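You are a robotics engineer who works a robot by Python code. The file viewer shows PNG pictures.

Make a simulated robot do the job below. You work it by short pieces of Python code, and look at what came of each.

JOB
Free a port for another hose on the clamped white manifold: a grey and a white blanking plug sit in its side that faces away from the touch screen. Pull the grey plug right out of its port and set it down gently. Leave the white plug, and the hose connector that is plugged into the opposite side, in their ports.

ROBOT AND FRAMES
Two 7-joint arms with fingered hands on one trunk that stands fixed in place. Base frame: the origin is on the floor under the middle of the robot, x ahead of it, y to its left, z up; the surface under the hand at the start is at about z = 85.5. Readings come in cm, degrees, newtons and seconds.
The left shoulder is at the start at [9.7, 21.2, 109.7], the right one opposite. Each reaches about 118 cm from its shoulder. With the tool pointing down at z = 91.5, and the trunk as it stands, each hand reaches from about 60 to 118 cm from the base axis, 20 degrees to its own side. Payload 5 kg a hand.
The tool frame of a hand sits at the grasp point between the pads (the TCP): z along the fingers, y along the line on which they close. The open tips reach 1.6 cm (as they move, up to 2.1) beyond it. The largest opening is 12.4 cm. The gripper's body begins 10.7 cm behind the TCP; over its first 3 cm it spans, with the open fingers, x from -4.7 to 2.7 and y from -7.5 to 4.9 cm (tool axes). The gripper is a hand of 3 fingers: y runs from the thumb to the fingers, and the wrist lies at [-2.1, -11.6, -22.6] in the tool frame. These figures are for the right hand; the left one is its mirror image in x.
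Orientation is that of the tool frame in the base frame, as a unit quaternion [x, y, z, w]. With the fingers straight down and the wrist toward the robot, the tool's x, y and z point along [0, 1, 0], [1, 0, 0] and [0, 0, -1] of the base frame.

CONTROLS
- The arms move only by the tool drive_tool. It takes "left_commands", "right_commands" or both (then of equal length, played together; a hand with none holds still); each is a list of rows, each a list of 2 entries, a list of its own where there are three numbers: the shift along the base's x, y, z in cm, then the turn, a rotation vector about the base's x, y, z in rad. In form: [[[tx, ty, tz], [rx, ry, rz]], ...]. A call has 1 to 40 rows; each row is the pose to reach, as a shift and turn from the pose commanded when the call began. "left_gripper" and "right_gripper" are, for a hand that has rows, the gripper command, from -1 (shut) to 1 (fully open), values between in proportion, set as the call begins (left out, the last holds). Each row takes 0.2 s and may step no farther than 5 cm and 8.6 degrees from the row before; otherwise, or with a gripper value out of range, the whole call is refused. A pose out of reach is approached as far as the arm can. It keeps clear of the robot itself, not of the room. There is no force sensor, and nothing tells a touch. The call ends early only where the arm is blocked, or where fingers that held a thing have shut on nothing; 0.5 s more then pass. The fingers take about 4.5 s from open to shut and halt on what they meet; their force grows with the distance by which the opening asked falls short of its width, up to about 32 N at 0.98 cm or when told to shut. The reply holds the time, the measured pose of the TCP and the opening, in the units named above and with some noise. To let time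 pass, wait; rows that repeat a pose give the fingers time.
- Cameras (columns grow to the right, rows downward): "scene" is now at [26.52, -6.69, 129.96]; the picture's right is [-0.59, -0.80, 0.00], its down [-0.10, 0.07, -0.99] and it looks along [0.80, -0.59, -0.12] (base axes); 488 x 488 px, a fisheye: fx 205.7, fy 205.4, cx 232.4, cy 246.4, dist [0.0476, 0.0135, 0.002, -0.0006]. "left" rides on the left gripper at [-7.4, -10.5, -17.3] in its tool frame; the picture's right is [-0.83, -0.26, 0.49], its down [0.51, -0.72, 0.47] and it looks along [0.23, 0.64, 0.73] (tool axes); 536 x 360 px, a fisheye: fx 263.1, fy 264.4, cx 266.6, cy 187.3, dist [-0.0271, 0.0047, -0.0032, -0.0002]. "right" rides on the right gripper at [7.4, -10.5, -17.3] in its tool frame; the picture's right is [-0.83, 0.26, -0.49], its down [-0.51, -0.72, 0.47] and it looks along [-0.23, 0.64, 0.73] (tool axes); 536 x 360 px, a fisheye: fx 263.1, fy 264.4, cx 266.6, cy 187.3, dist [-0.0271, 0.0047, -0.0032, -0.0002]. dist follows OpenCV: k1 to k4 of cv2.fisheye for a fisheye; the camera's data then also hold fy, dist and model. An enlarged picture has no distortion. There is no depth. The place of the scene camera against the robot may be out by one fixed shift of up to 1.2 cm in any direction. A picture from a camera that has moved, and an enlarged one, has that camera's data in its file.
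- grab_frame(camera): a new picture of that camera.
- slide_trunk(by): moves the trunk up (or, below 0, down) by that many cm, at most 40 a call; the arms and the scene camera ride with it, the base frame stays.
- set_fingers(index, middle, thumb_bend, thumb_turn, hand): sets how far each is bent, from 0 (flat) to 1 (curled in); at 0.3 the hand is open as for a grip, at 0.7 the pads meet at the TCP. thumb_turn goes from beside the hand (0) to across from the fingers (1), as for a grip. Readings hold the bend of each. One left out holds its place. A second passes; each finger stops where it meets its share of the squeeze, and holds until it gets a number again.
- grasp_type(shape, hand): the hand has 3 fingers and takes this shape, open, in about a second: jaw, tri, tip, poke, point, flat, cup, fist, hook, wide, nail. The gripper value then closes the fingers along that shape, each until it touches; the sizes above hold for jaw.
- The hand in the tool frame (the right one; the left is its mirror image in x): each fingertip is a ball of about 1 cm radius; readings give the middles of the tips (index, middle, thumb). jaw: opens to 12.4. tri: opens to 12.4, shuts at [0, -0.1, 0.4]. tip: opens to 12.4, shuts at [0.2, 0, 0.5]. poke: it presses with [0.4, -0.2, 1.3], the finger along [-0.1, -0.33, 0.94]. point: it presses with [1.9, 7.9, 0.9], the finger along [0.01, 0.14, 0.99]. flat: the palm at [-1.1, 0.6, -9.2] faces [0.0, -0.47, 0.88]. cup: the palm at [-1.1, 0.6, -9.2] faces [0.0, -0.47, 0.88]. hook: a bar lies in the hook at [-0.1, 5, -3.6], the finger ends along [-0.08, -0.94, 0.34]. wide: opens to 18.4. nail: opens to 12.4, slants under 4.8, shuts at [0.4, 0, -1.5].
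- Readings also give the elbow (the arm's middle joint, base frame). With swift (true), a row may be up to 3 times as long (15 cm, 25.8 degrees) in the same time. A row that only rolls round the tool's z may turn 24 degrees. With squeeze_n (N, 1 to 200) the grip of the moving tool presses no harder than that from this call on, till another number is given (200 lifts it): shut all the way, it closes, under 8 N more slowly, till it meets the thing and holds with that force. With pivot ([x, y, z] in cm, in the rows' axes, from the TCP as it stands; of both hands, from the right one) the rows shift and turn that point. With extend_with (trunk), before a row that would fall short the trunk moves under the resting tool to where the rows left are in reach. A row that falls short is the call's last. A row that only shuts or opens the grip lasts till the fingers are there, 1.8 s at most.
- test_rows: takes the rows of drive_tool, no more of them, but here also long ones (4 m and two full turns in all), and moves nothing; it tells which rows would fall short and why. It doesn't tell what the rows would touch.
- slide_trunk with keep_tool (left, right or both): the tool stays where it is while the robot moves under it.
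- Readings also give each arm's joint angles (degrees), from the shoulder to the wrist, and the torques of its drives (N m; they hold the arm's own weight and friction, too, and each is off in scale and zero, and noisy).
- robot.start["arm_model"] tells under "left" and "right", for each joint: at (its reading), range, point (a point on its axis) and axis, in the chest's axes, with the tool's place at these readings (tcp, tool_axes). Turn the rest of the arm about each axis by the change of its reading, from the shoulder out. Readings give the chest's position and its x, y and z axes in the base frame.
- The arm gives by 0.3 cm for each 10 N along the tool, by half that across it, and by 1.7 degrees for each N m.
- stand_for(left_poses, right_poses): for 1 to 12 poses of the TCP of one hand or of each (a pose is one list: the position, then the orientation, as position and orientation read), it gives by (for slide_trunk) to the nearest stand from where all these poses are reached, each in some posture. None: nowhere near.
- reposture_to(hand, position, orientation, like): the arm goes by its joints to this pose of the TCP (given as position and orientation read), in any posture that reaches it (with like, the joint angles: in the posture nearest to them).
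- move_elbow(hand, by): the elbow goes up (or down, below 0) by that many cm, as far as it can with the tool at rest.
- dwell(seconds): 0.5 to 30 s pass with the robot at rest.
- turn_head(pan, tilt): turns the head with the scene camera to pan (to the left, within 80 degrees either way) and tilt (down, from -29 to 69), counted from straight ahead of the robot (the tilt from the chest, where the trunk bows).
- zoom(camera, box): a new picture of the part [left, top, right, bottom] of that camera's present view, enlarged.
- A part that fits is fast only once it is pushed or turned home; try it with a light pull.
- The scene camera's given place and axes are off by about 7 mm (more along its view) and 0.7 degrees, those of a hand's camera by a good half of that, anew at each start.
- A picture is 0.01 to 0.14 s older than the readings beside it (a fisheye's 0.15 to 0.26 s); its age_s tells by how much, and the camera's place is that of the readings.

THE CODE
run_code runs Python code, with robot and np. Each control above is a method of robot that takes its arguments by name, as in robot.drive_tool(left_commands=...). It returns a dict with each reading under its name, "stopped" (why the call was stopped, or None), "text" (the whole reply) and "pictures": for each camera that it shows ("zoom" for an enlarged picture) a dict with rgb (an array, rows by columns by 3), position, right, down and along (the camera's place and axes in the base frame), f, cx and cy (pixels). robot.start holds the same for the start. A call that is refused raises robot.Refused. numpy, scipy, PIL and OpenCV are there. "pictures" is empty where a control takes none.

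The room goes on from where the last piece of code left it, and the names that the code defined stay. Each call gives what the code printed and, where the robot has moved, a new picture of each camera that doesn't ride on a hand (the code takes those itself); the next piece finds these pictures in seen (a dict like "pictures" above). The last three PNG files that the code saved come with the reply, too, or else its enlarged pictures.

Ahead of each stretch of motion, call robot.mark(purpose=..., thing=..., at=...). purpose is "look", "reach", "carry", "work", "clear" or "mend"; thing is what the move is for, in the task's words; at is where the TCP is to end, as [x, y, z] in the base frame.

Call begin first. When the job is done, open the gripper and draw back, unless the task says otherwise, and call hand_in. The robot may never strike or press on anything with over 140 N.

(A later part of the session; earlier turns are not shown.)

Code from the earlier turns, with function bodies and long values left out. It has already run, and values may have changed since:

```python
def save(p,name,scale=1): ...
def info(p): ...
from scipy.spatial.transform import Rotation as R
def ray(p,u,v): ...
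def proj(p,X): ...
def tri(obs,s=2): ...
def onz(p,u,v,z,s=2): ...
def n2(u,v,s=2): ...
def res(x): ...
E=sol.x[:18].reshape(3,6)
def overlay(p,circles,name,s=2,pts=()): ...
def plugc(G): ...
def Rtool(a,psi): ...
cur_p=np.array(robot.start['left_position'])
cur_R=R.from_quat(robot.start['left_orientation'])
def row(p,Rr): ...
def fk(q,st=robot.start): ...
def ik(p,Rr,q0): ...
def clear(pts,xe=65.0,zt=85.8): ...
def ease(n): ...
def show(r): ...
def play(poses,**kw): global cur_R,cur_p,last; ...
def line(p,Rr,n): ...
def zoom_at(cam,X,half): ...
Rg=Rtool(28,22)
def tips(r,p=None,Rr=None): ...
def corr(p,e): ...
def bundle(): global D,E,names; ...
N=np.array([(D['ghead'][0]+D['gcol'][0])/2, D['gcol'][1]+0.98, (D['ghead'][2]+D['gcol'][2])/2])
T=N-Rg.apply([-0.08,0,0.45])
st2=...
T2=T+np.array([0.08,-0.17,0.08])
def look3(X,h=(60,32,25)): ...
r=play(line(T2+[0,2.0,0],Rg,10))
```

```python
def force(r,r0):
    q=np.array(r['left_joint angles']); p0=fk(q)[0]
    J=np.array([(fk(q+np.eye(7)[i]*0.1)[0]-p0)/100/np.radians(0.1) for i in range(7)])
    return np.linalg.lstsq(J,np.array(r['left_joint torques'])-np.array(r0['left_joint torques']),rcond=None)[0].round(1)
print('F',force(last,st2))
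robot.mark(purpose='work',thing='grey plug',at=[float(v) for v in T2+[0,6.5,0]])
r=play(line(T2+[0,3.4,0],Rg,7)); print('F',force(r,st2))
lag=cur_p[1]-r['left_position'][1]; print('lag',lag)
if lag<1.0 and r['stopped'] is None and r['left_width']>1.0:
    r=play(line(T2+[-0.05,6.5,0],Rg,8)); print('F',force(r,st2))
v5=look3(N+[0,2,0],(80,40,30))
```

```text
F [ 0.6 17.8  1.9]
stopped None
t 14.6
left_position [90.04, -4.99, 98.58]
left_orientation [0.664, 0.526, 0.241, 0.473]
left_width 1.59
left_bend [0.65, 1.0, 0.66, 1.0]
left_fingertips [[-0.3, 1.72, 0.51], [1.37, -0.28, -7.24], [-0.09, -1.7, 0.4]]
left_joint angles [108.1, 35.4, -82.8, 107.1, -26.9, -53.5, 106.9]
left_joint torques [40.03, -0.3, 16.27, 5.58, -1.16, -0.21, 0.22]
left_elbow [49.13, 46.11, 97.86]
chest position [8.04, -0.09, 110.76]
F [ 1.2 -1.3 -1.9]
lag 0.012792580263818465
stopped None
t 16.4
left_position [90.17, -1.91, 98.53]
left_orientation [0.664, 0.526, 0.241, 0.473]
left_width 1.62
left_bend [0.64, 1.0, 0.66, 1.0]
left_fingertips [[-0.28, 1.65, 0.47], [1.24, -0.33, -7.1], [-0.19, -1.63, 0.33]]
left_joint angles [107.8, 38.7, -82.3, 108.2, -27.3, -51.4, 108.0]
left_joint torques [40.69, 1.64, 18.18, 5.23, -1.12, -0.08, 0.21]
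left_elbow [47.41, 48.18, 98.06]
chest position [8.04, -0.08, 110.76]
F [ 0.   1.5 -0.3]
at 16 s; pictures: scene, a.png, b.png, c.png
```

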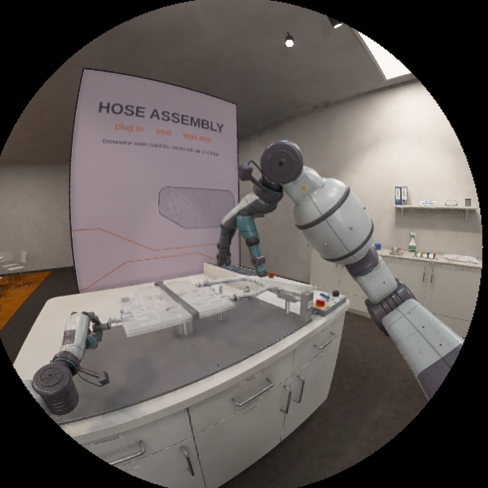

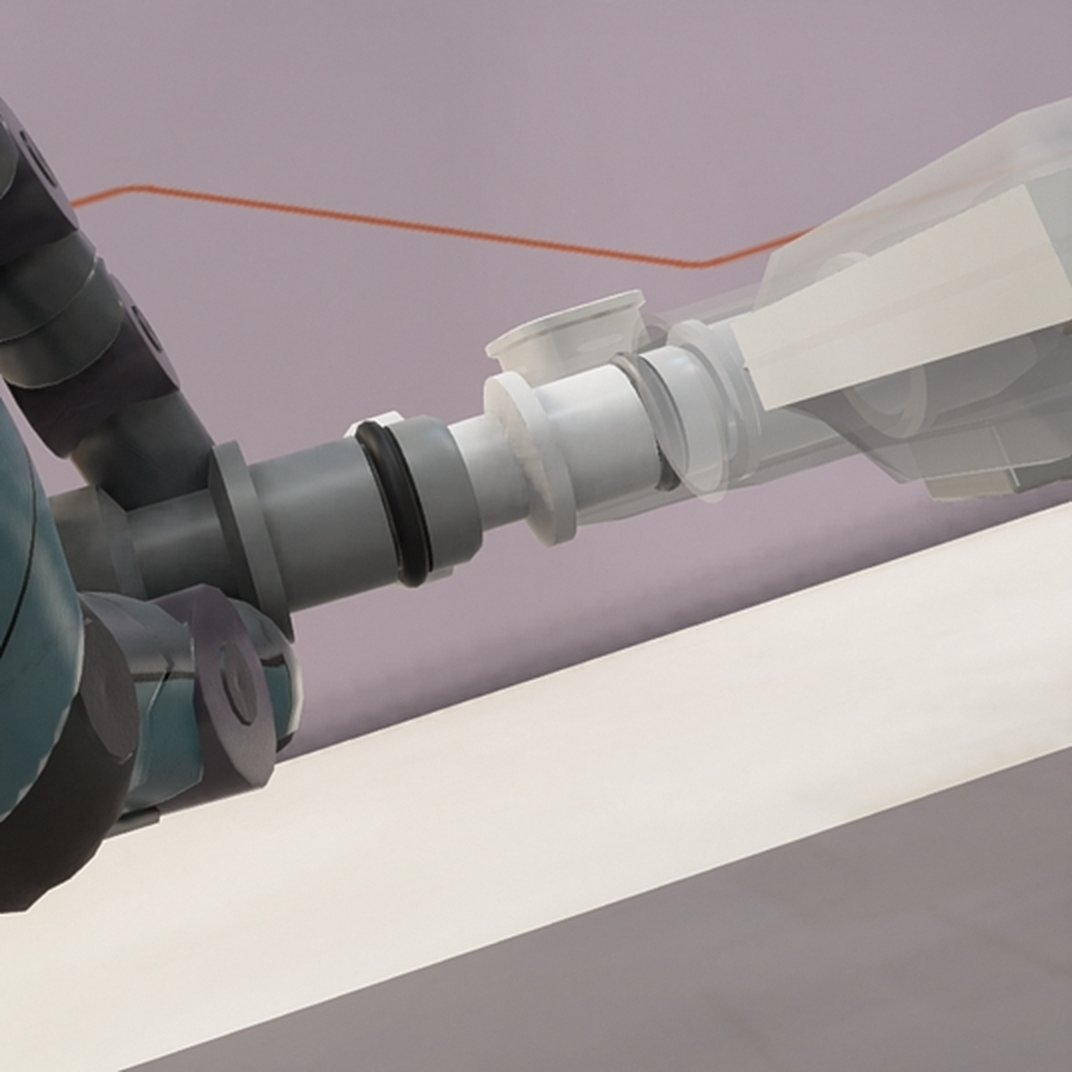

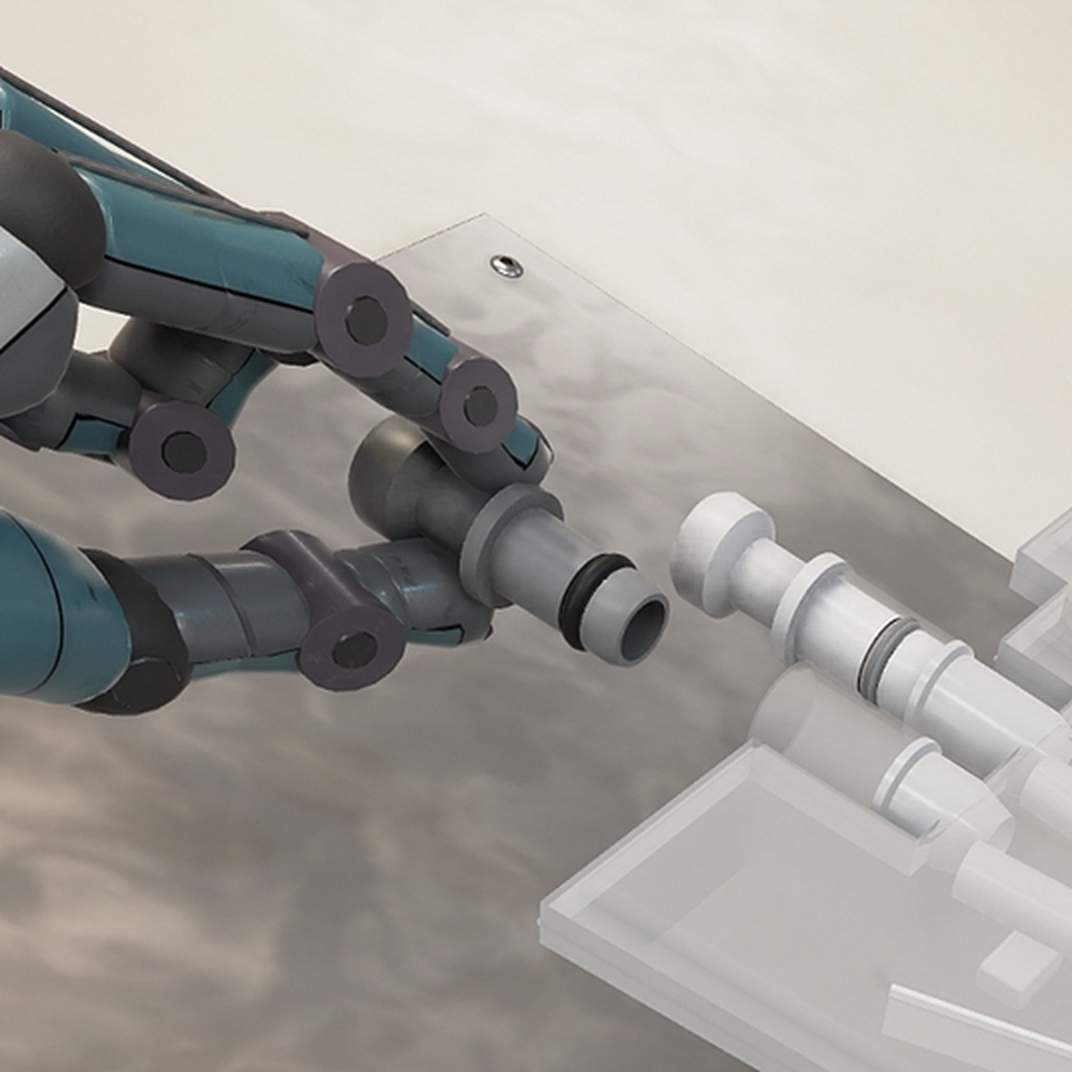

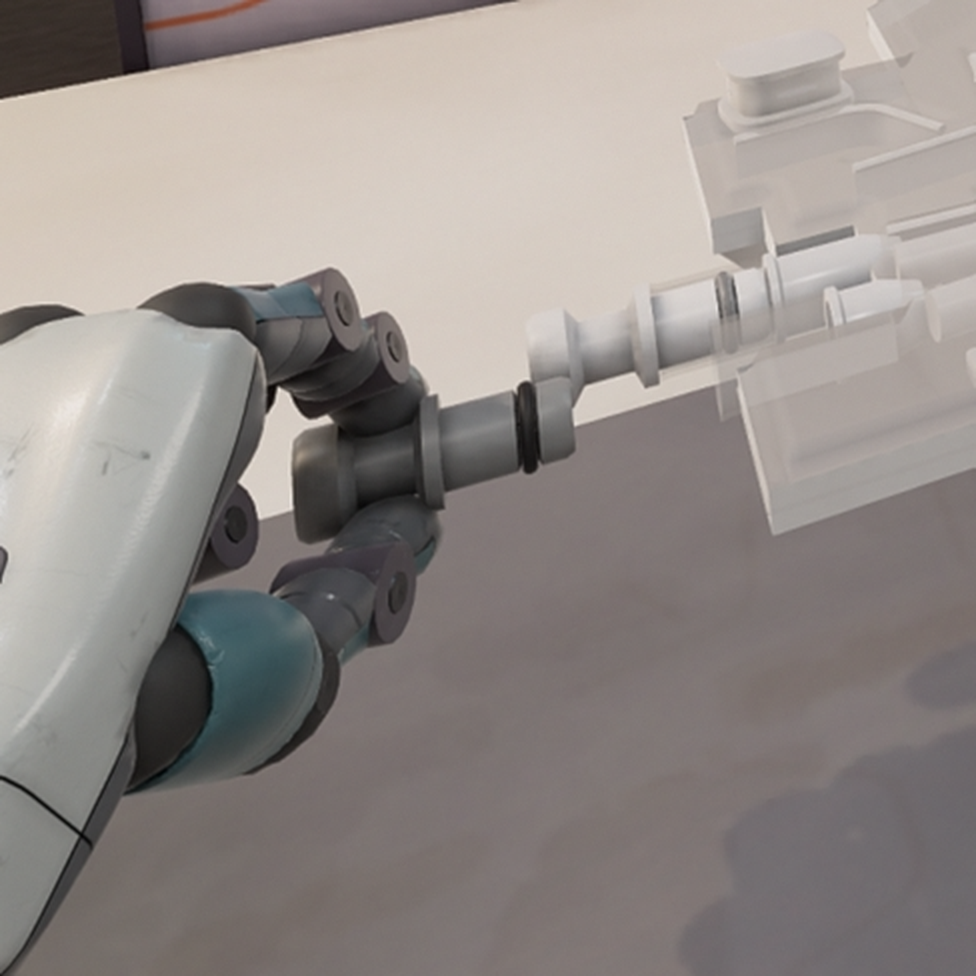

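```python
a,b,c=corr(v5[0],E[1]),corr(v5[1],E[2]),corr(v5[2],E[0])
H=tri([(b,402,478),(c,320,485)]);C=tri([(a,252,541),(b,511,546),(c,429,452)]);O=tri([(a,394,503),(b,598,602),(c,527,426)])
print(H,C,O,sep='\n'); print('white',tri([(b,723,554),(c,552,358)]),D['whead'])
ax=(H[0]-O[0]);ax/=np.linalg.norm(ax);print('axis',ax,'collar in tool',Rg.inv().apply(C[0]-cur_p), Rg.inv().apply(C[0]-np.array(last['left_position'])))
Rp=Rtool(89,22)
Ct=Rg.inv().apply(C[0]-np.array(last['left_position']))
Pl=np.array([88.0,4.0,85.75+1.43])-Rp.apply(Ct); print('place TCP',Pl)
def carry(n=16):
    p0=cur_p; p3=Pl+[0,0,1.2]; p1=p0+[-0.8,4.0,0]; p2=p3+[0,0,6]
    rv=(Rp*cur_R.inv()).as_rotvec(); out=[]
    for i,s in enumerate(ease(n)):
        u=min(1,(i+1)/(n-2)); u=u*u*(3-2*u)
        out.append(((1-s)**3*p0+3*s*(1-s)**2*p1+3*s*s*(1-s)*p2+s**3*p3,R.from_rotvec(rv*u)*cur_R))
    return out
path=carry(); q=np.array(last['left_joint angles'])
for p,Rr in path:
    q=ik(p,Rr,q);_,_,pts=fk(q);print(p.round(1),q.round(0),pts[3].round(0),round(clear(pts),1),'cam',(p+Rr.apply([-7.4,-10.5,-17.3])).round(0))
print(robot.test_rows(left_commands=[row(*x) for x in path])['text'])
```

```text
(array([90.19, -0.93, 98.56]), [array([0.01, 0.02, 0.03]), array([-0.01, -0.02, -0.03])])
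(array([90.32, -3.17, 98.55]), [array([-0.  , -0.12, -0.1 ]), array([0.01, 0.15, 0.12]), array([-0.01, -0.03, -0.02])])
(array([90.34, -5.24, 98.48]), [array([-0.01, -0.11, -0.06]), array([0.03, 0.09, 0.08]), array([-0.01,  0.01, -0.02])])
white (array([93.85, -5.96, 98.54]), [array([0.02, 0.04, 0.05]), array([-0.02, -0.04, -0.05])]) [93.96071373 -5.92363275 98.45551384]
axis [-0.03477574  0.99922303  0.01854706] collar in tool [-1.10447935 -0.05431591  0.71738501] [-1.1221553   0.08807969  0.58609679]
place TCP [87.90978616  5.26       87.30149676]
[90.1 -1.7 98.7] [108.  39. -82. 109. -26. -51. 107.] [47. 49. 98.] 5.6 cam [69. -2. 99.]
[90.  -1.4 98.7] [110.  40. -83. 109. -21. -51. 106.] [47. 49. 99.] 6.5 cam [ 68.  -2. 100.]
[89.9 -0.8 98.6] [111.  41. -83. 110. -15. -51. 104.] [ 47.  49. 101.] 7.9 cam [ 68.  -1. 101.]
[89.7 -0.1 98.4] [114.  41. -84. 110.  -7. -51. 102.] [ 47.  50. 102.] 9.6 cam [ 69.  -0. 102.]
[89.5  0.7 98.1] [117.  42. -85. 110.   2. -51.  99.] [ 47.  51. 104.] 11.4 cam [ 69.   0. 104.]
[89.2  1.6 97.5] [120.  43. -87. 110.  12. -50.  96.] [ 47.  51. 106.] 13.2 cam [ 69.   1. 106.]
[89.   2.4 96.8] [122.  44. -88. 109.  23. -50.  93.] [ 47.  51. 108.] 14.8 cam [ 70.   2. 107.]
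[88.7  3.2 95.9] [124.  44. -89. 107.  33. -50.  88.] [ 47.  52. 109.] 16.0 cam [ 71.   3. 108.]
[88.5  3.9 94.8] [126.  44. -90. 105.  42. -50.  84.] [ 47.  51. 110.] 16.8 cam [ 72.   3. 109.]
[88.3  4.4 93.6] [127.  43. -91. 103.  50. -50.  80.] [ 47.  51. 111.] 17.3 cam [ 74.   4. 110.]
[88.1  4.8 92.4] [127.  43. -91. 101.  57. -51.  77.] [ 47.  51. 111.] 17.3 cam [ 75.   4. 109.]
[88.   5.  91.2] [127.  42. -91.  99.  62. -52.  74.] [ 48.  50. 111.] 17.1 cam [ 76.   5. 109.]
[87.9  5.2 90.1] [127.  42. -92.  97.  65. -52.  72.] [ 48.  50. 110.] 16.7 cam [ 77.   5. 109.]
[87.9  5.2 89.3] [126.  41. -92.  97.  65. -52.  72.] [ 48.  50. 110.] 16.2 cam [ 77.   5. 108.]
[87.9  5.3 88.7] [126.  41. -92.  97.  65. -52.  72.] [ 48.  50. 110.] 15.7 cam [ 77.   5. 107.]
[87.9  5.3 88.5] [126.  41. -92.  97.  65. -52.  72.] [ 48.  50. 110.] 15.6 cam [ 77.   5. 107.]
every row is in reach
left fingertips at the last pose, as now bent (base frame): [[89.6, 4.9, 88.0], [87.5, 9.2, 94.5], [86.2, 5.0, 88.2]]
at 16 s; pictures: scene
```

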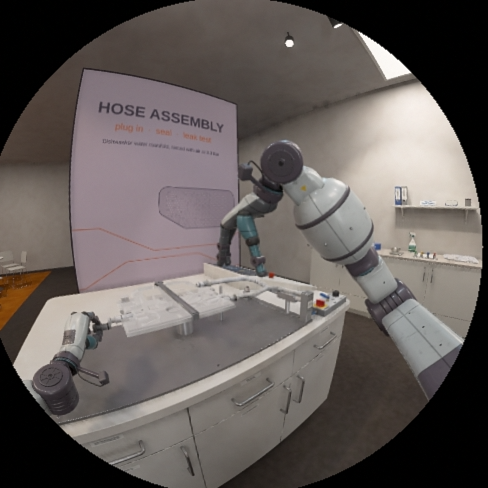

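```python
Rp=Rtool(90,23); Pl=np.array([88.0,4.0,85.75+1.43])-Rp.apply(Ct)
robot.mark(purpose='carry',thing='grey plug',at=[float(v) for v in Pl])
r=play(carry()); st3=r
Cw=np.array(r['left_position'])+Rp.apply(Ct)
v6=look3(Cw,(70,30,25))
```

```text
stopped None
t 20.0
left_position [87.86, 5.36, 88.22]
left_orientation [0.692, 0.694, -0.139, 0.143]
left_width 1.64
left_bend [0.64, 1.0, 0.66, 1.0]
left_fingertips [[-0.28, 1.65, 0.47], [1.24, -0.33, -7.1], [-0.27, -1.68, 0.29]]
left_joint angles [127.6, 41.4, -94.4, 96.6, 66.3, -50.0, 72.8]
left_joint torques [43.17, -1.98, 18.09, -0.24, -0.5, 1.27, 0.13]
left_elbow [48.07, 49.98, 110.71]
chest position [8.04, -0.09, 110.75]
at 20 s; pictures: scene, a.png, b.png, c.png
```

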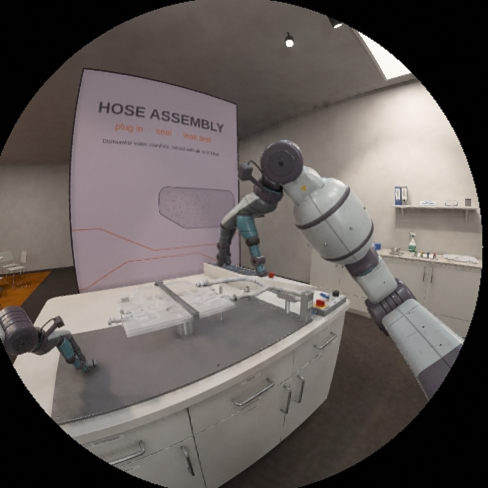

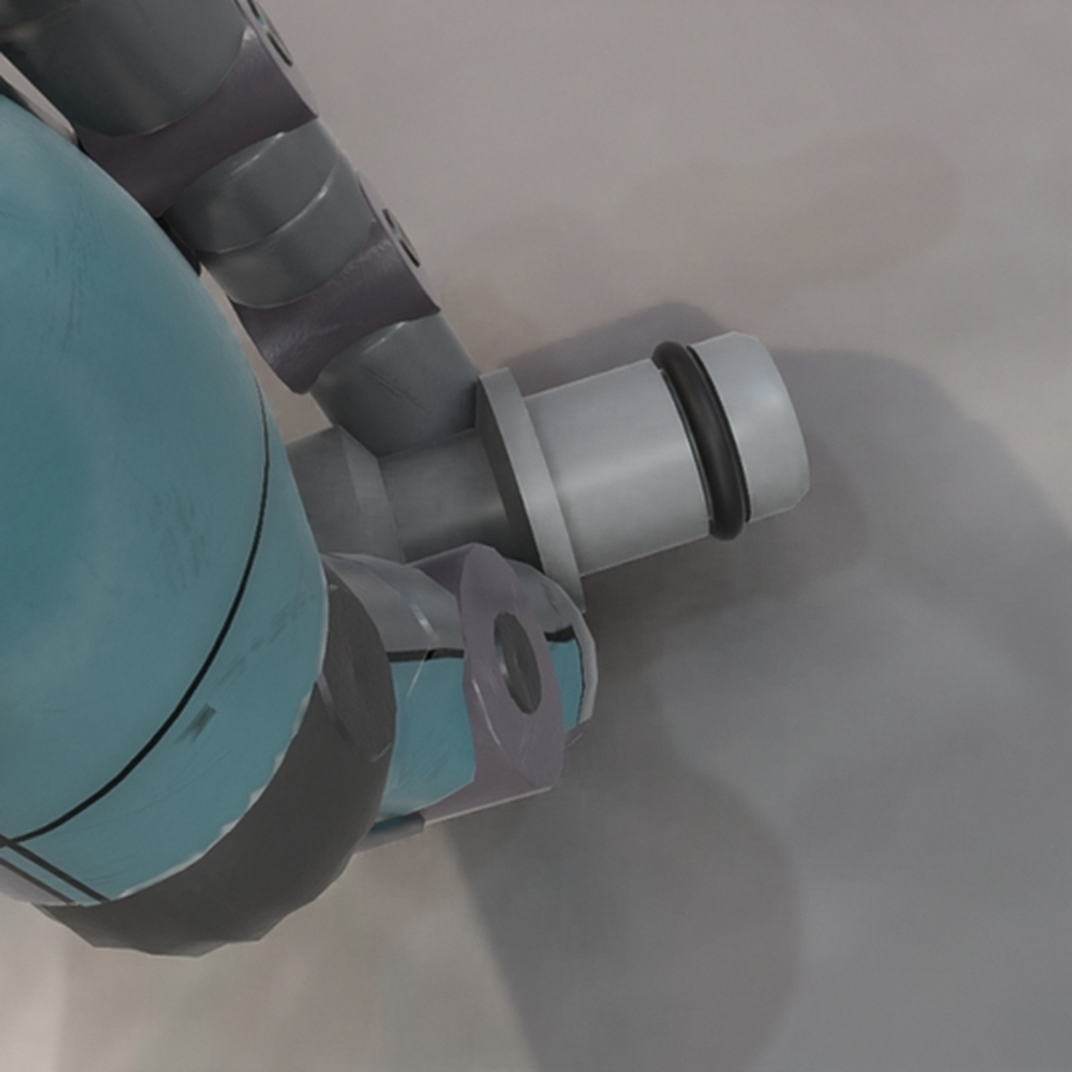

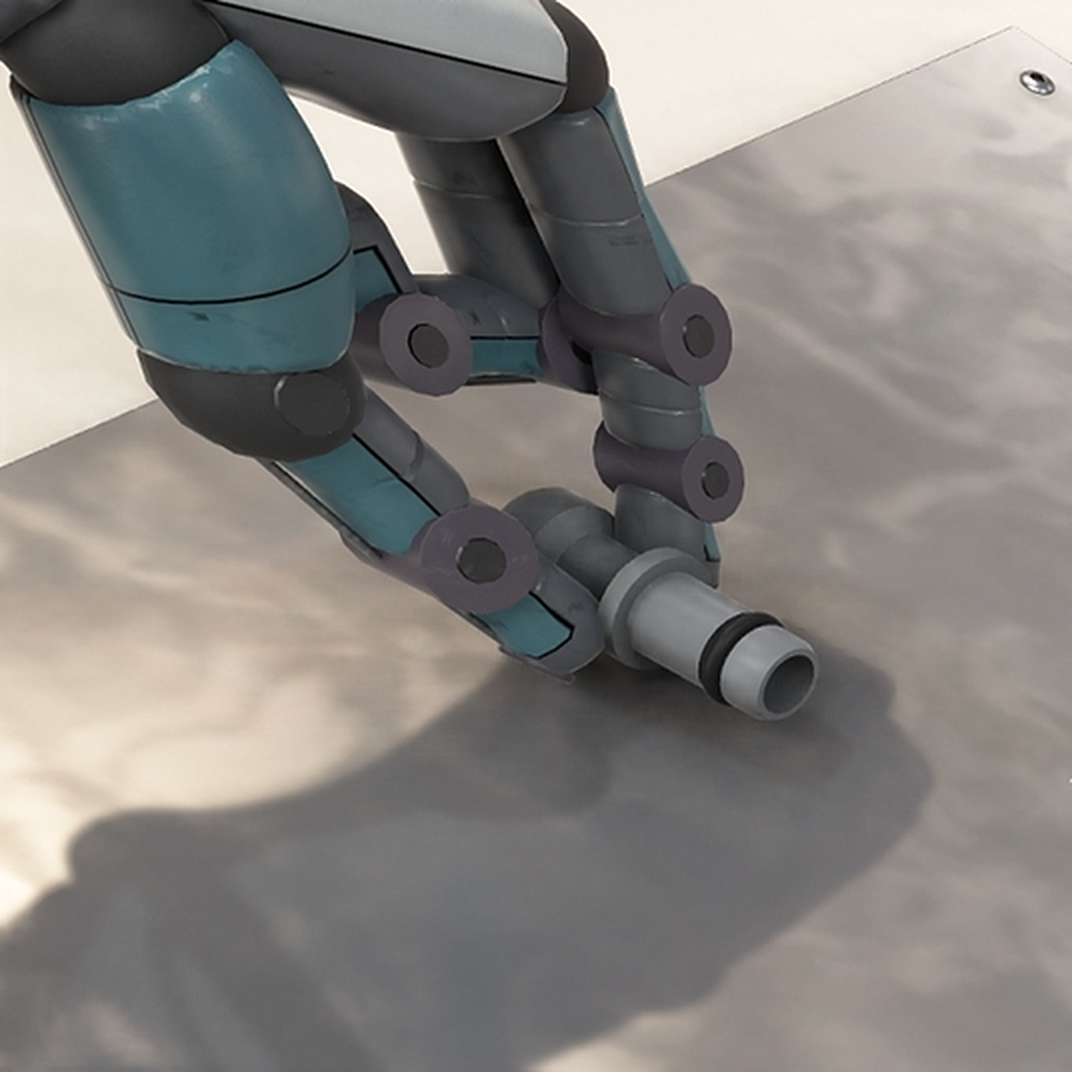

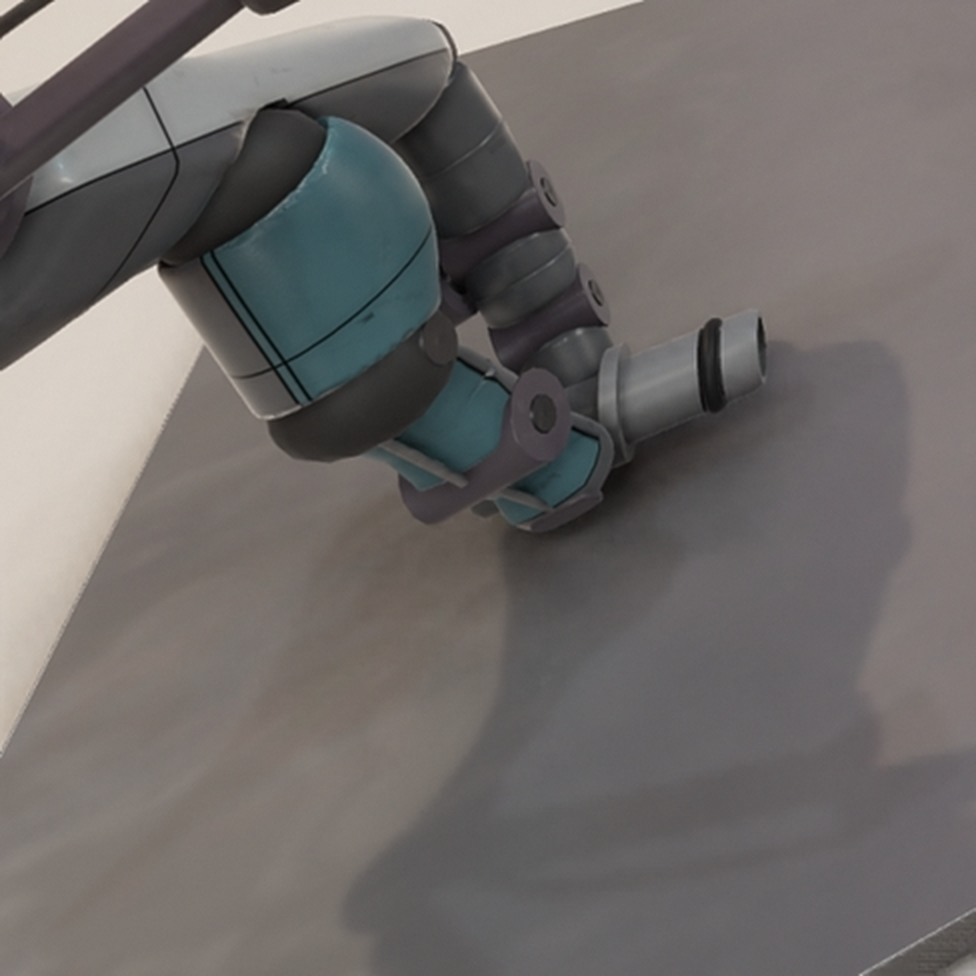

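```python
b,c=corr(v6[1],E[2]),corr(v6[2],E[0]);a=corr(v6[0],E[1])
print('oring',tri([(a,700,440),(b,742,658),(c,712,365)]),'collar',tri([(a,531,492),(b,657,608)]))
robot.mark(purpose='carry',thing='grey plug',at=[float(v) for v in cur_p+[0,0,-1.1]])
r=play(line(cur_p+[0,0,-1.1],Rp,6)); print('F',force(r,st3), np.array(r['left_position'])-cur_p)
v7=look3(Cw,(70,30,25))
```

```text
oring (array([87.93,  1.99, 87.94]), [array([-0.06,  0.01, -0.04]), array([0.08, 0.01, 0.06]), array([-0.02, -0.01, -0.02])]) collar (array([88.09,  4.09, 87.67]), [array([-0.06,  0.01, -0.03]), array([ 0.06, -0.01,  0.03])])
stopped None
t 21.7
left_position [87.84, 5.48, 87.67]
left_orientation [0.692, 0.694, -0.139, 0.142]
left_width 1.55
left_bend [0.65, 1.0, 0.66, 1.0]
left_fingertips [[-1.02, 1.7, 0.54], [1.24, -0.33, -7.1], [-0.31, -1.58, 0.29]]
left_joint angles [127.0, 41.2, -94.4, 96.1, 66.1, -49.9, 72.5]
left_joint torques [39.89, -2.58, 16.02, 0.4, -0.49, 1.04, 0.2]
left_elbow [47.93, 49.88, 110.07]
chest position [8.01, 0.02, 110.9]
F [-0.3 -0.9 -3.8] [-0.07192031  0.21804434  0.28895607]
at 22 s; pictures: scene, a.png, b.png, c.png
```

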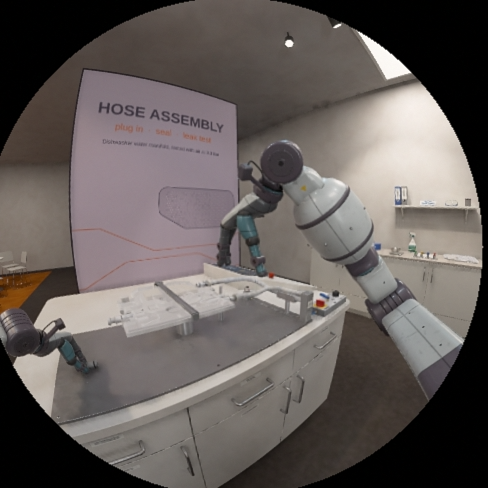

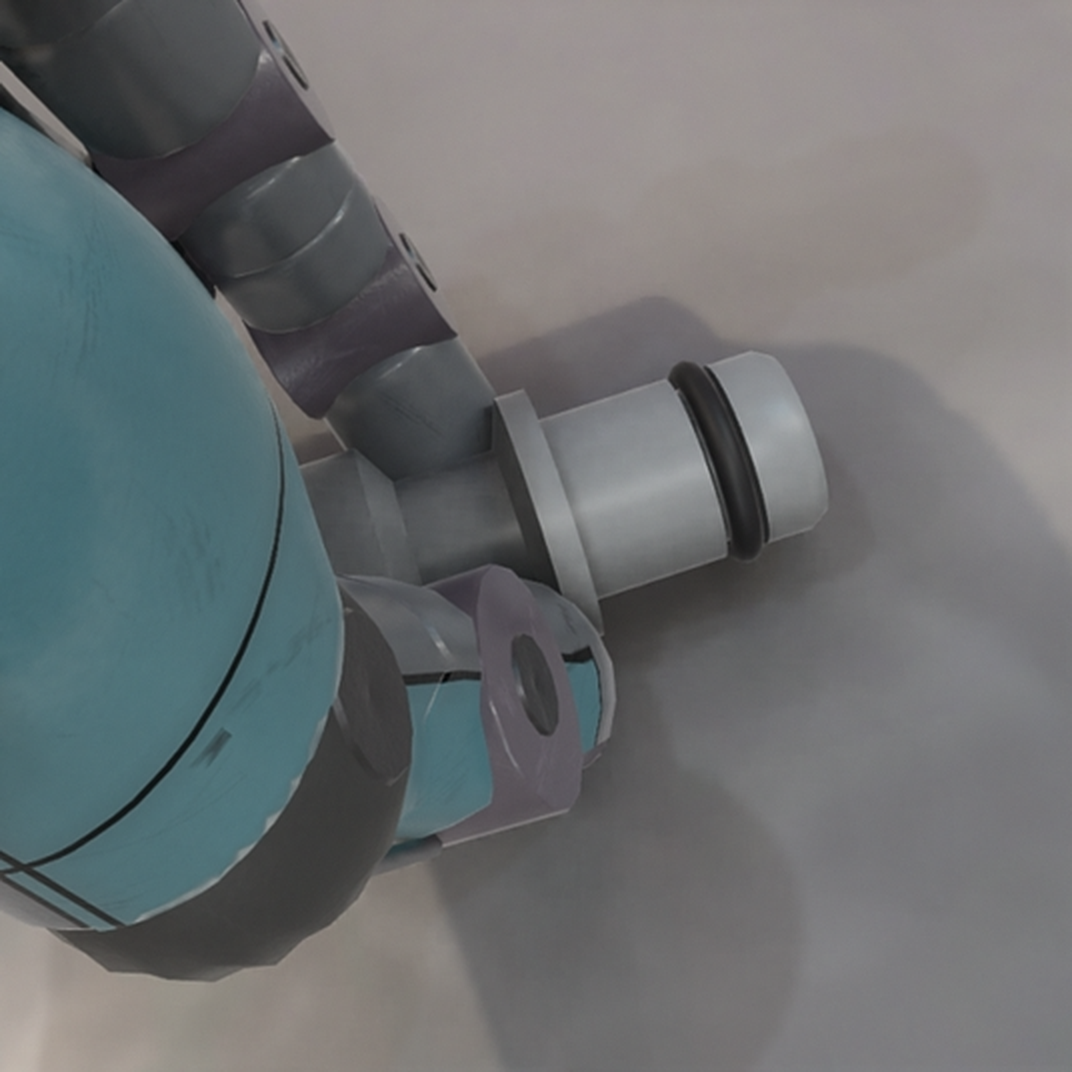

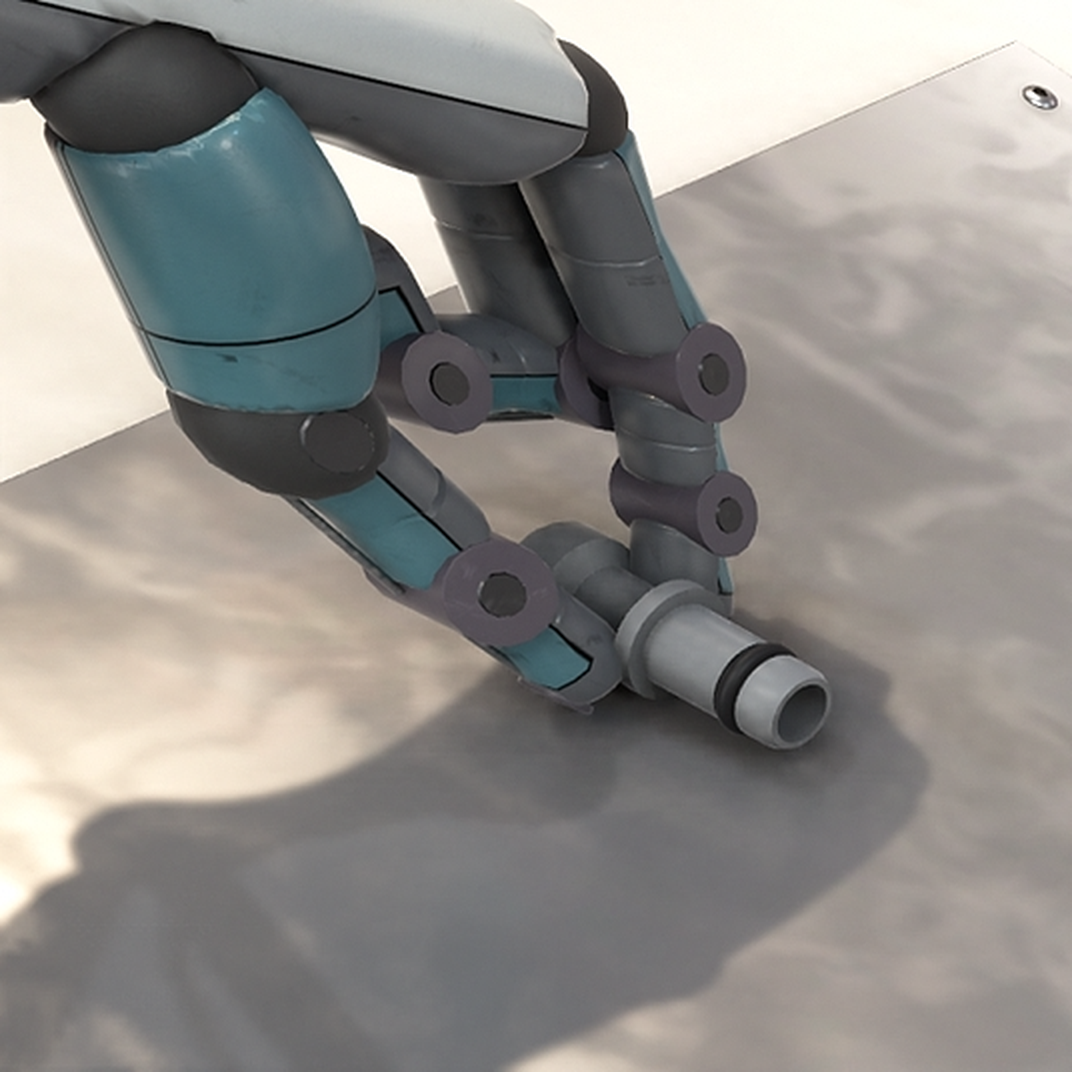

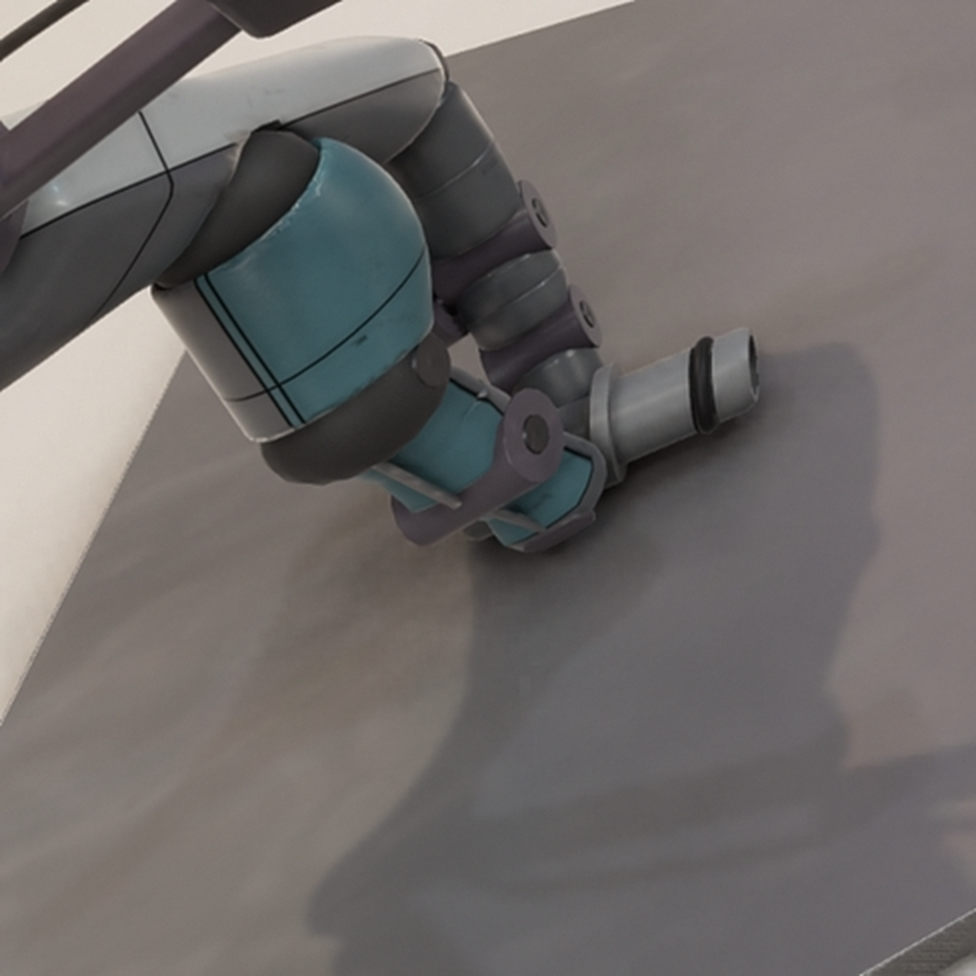

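```python
robot.mark(purpose='clear',thing='grey plug',at=[float(v) for v in cur_p+[0,0,0.45]])
r=play([(cur_p+[0,0,dz],Rp) for dz in (0.12,0.22,0.28,0.32,0.36,0.39,0.42,0.45)],left_gripper=-0.2); print('F',force(r,st3), np.array(r['left_position'])-cur_p)
v8=look3(Cw,(70,30,25))
```

```text
stopped None
t 23.8
left_position [87.82, 5.41, 87.74]
left_orientation [0.692, 0.695, -0.14, 0.139]
left_width 5.2
left_bend [0.53, 0.93, 0.53, 1.0]
left_fingertips [[-0.09, 3.39, 0.51], [1.29, -0.54, -5.76], [0.18, -3.96, 0.39]]
left_joint angles [127.1, 41.2, -94.3, 96.3, 66.4, -50.2, 72.5]
left_joint torques [42.33, -1.47, 18.52, 1.34, -0.67, 1.19, 0.23]
left_elbow [48.07, 50.02, 110.38]
chest position [8.05, 0.01, 110.9]
F [-3.9  1.1  0.8] [-0.09192031  0.14804434 -0.09104393]
at 24 s; pictures: scene, a.png, b.png, c.png
```

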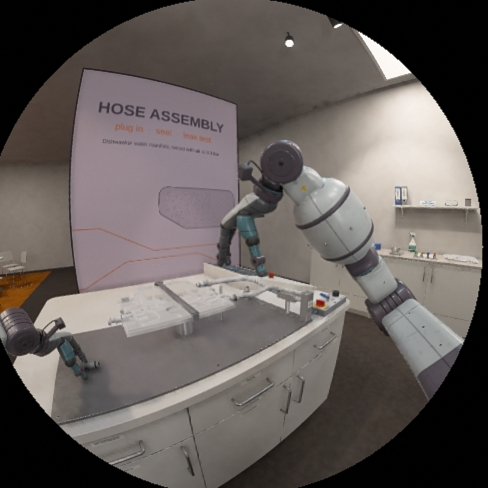

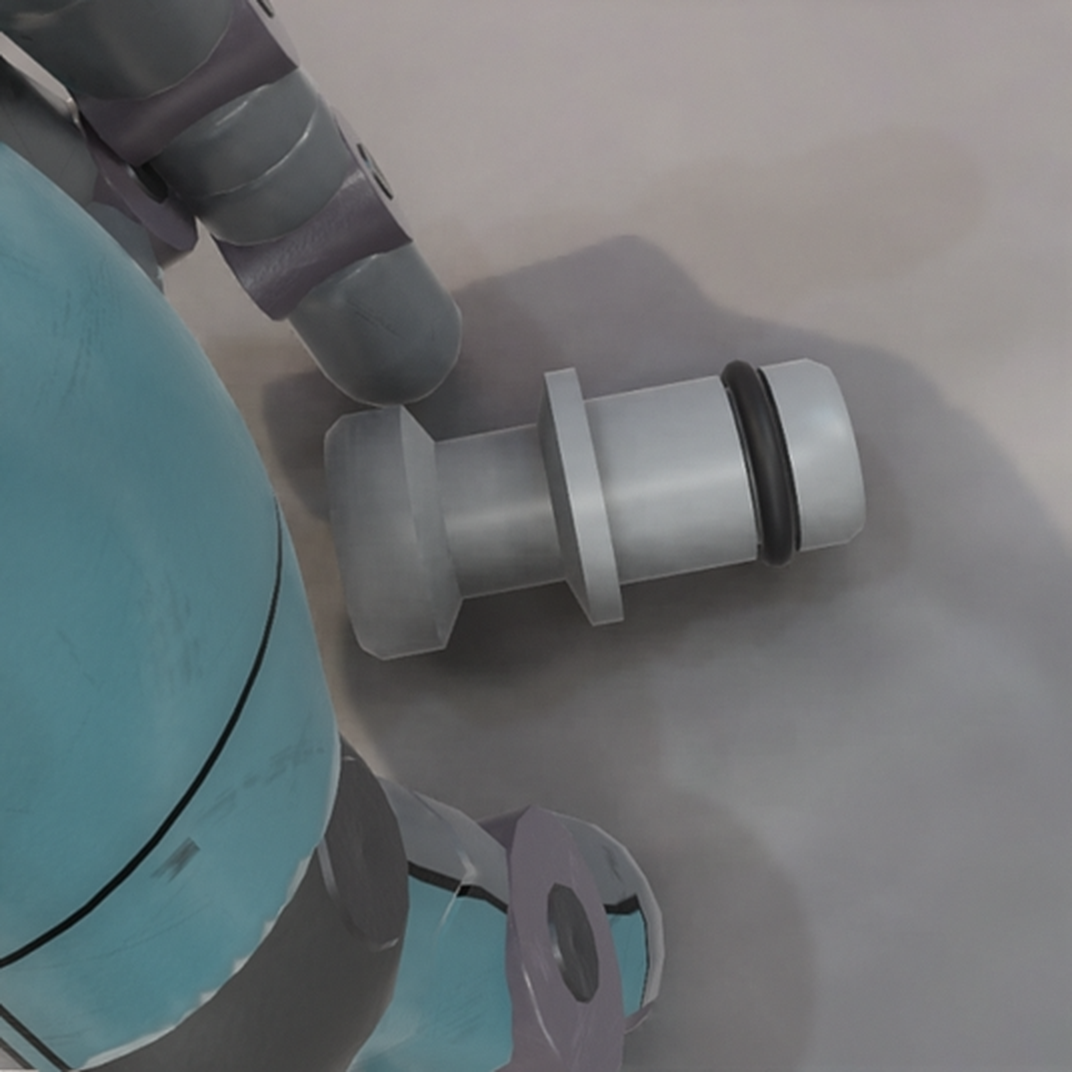

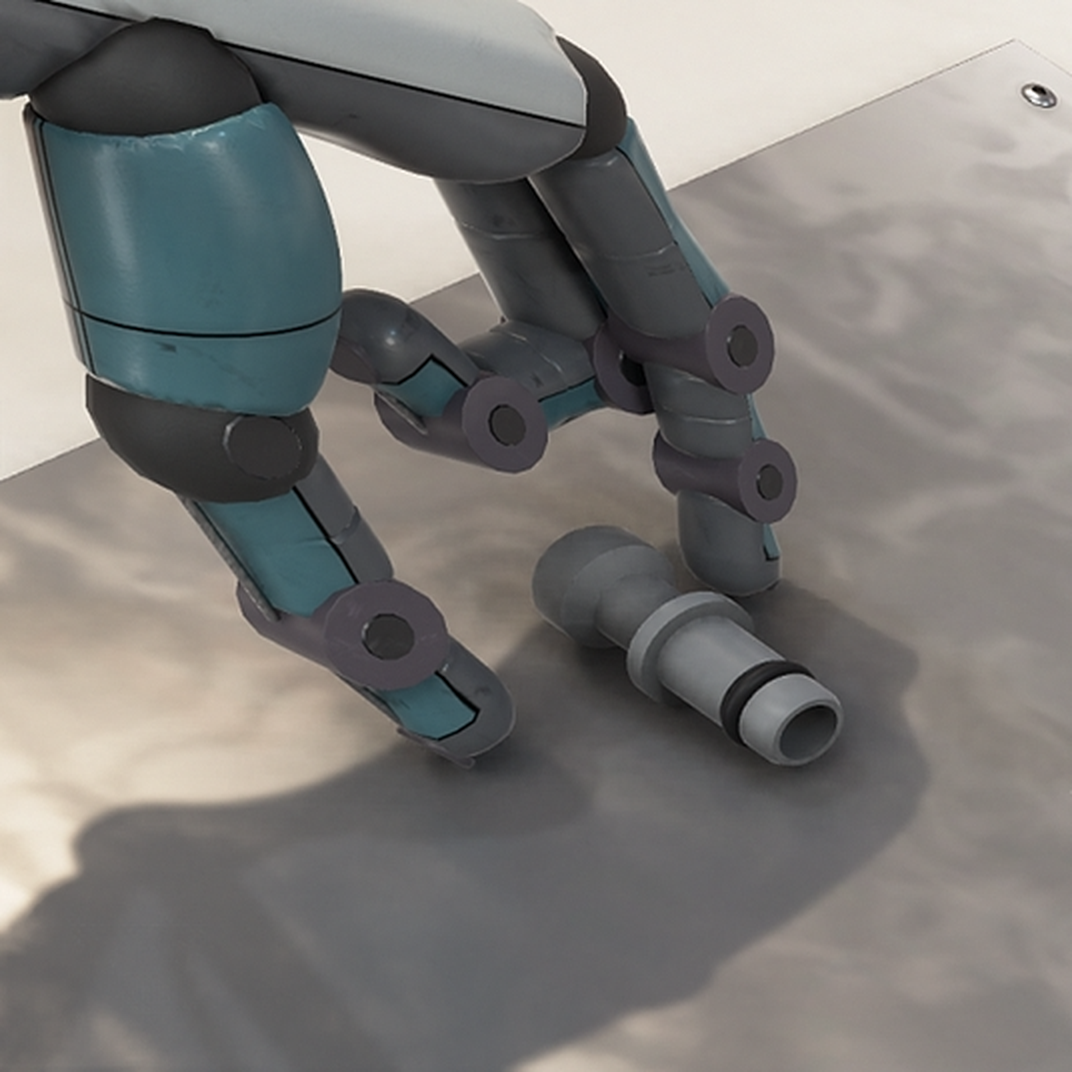

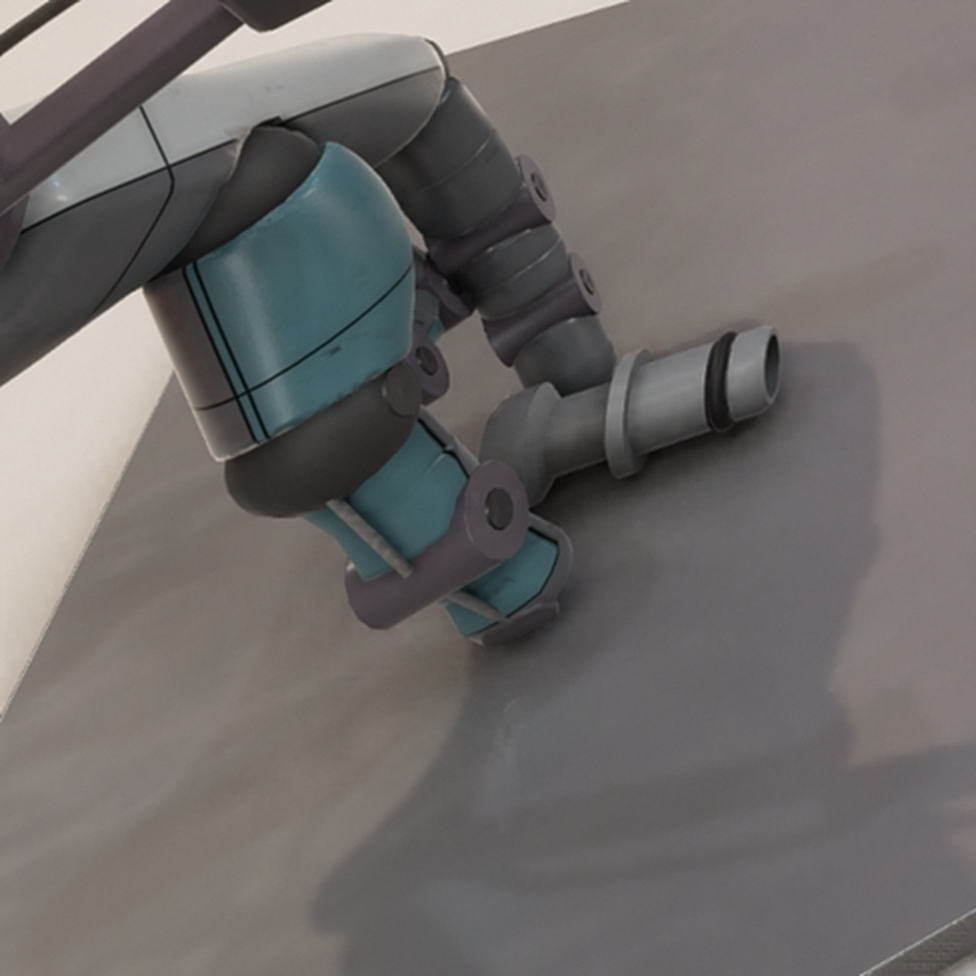

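```python
p0=cur_p.copy(); p2=p0+[-6,10,20]; p1=p0+[0,1.5,11]
robot.mark(purpose='clear',thing='grey plug',at=[float(v) for v in p2])
r=play([((1-s)**2*p0+2*s*(1-s)*p1+s*s*p2,Rp) for s in ease(13)],left_gripper=1)
f1=zoom_at('right',[89,-3,93],45); save(f1,'a.png',2)
f2=robot.zoom(camera='scene',box=[190,260,270,320])['pictures']['zoom']; save(f2,'b.png',2)
f3=robot.zoom(camera='scene',box=[70,300,160,390])['pictures']['zoom']; save(f3,'c.png',2)
```

```text
stopped None
t 26.9
left_position [81.72, 15.22, 107.76]
left_orientation [0.691, 0.695, -0.14, 0.141]
left_width 11.82
left_bend [0.3, 0.93, 0.34, 0.97]
left_fingertips [[0.05, 7.12, 0.35], [1.29, -0.54, -5.76], [-0.04, -7.18, 0.21]]
left_joint angles [140.8, 52.8, -88.0, 102.4, 84.1, -62.8, 61.5]
left_joint torques [37.86, -6.55, 18.34, -1.64, -0.37, 1.41, 0.21]
left_elbow [40.5, 56.85, 118.2]
chest position [8.14, 0.02, 110.81]
at 27 s; pictures: scene, a.png, b.png, c.png
```

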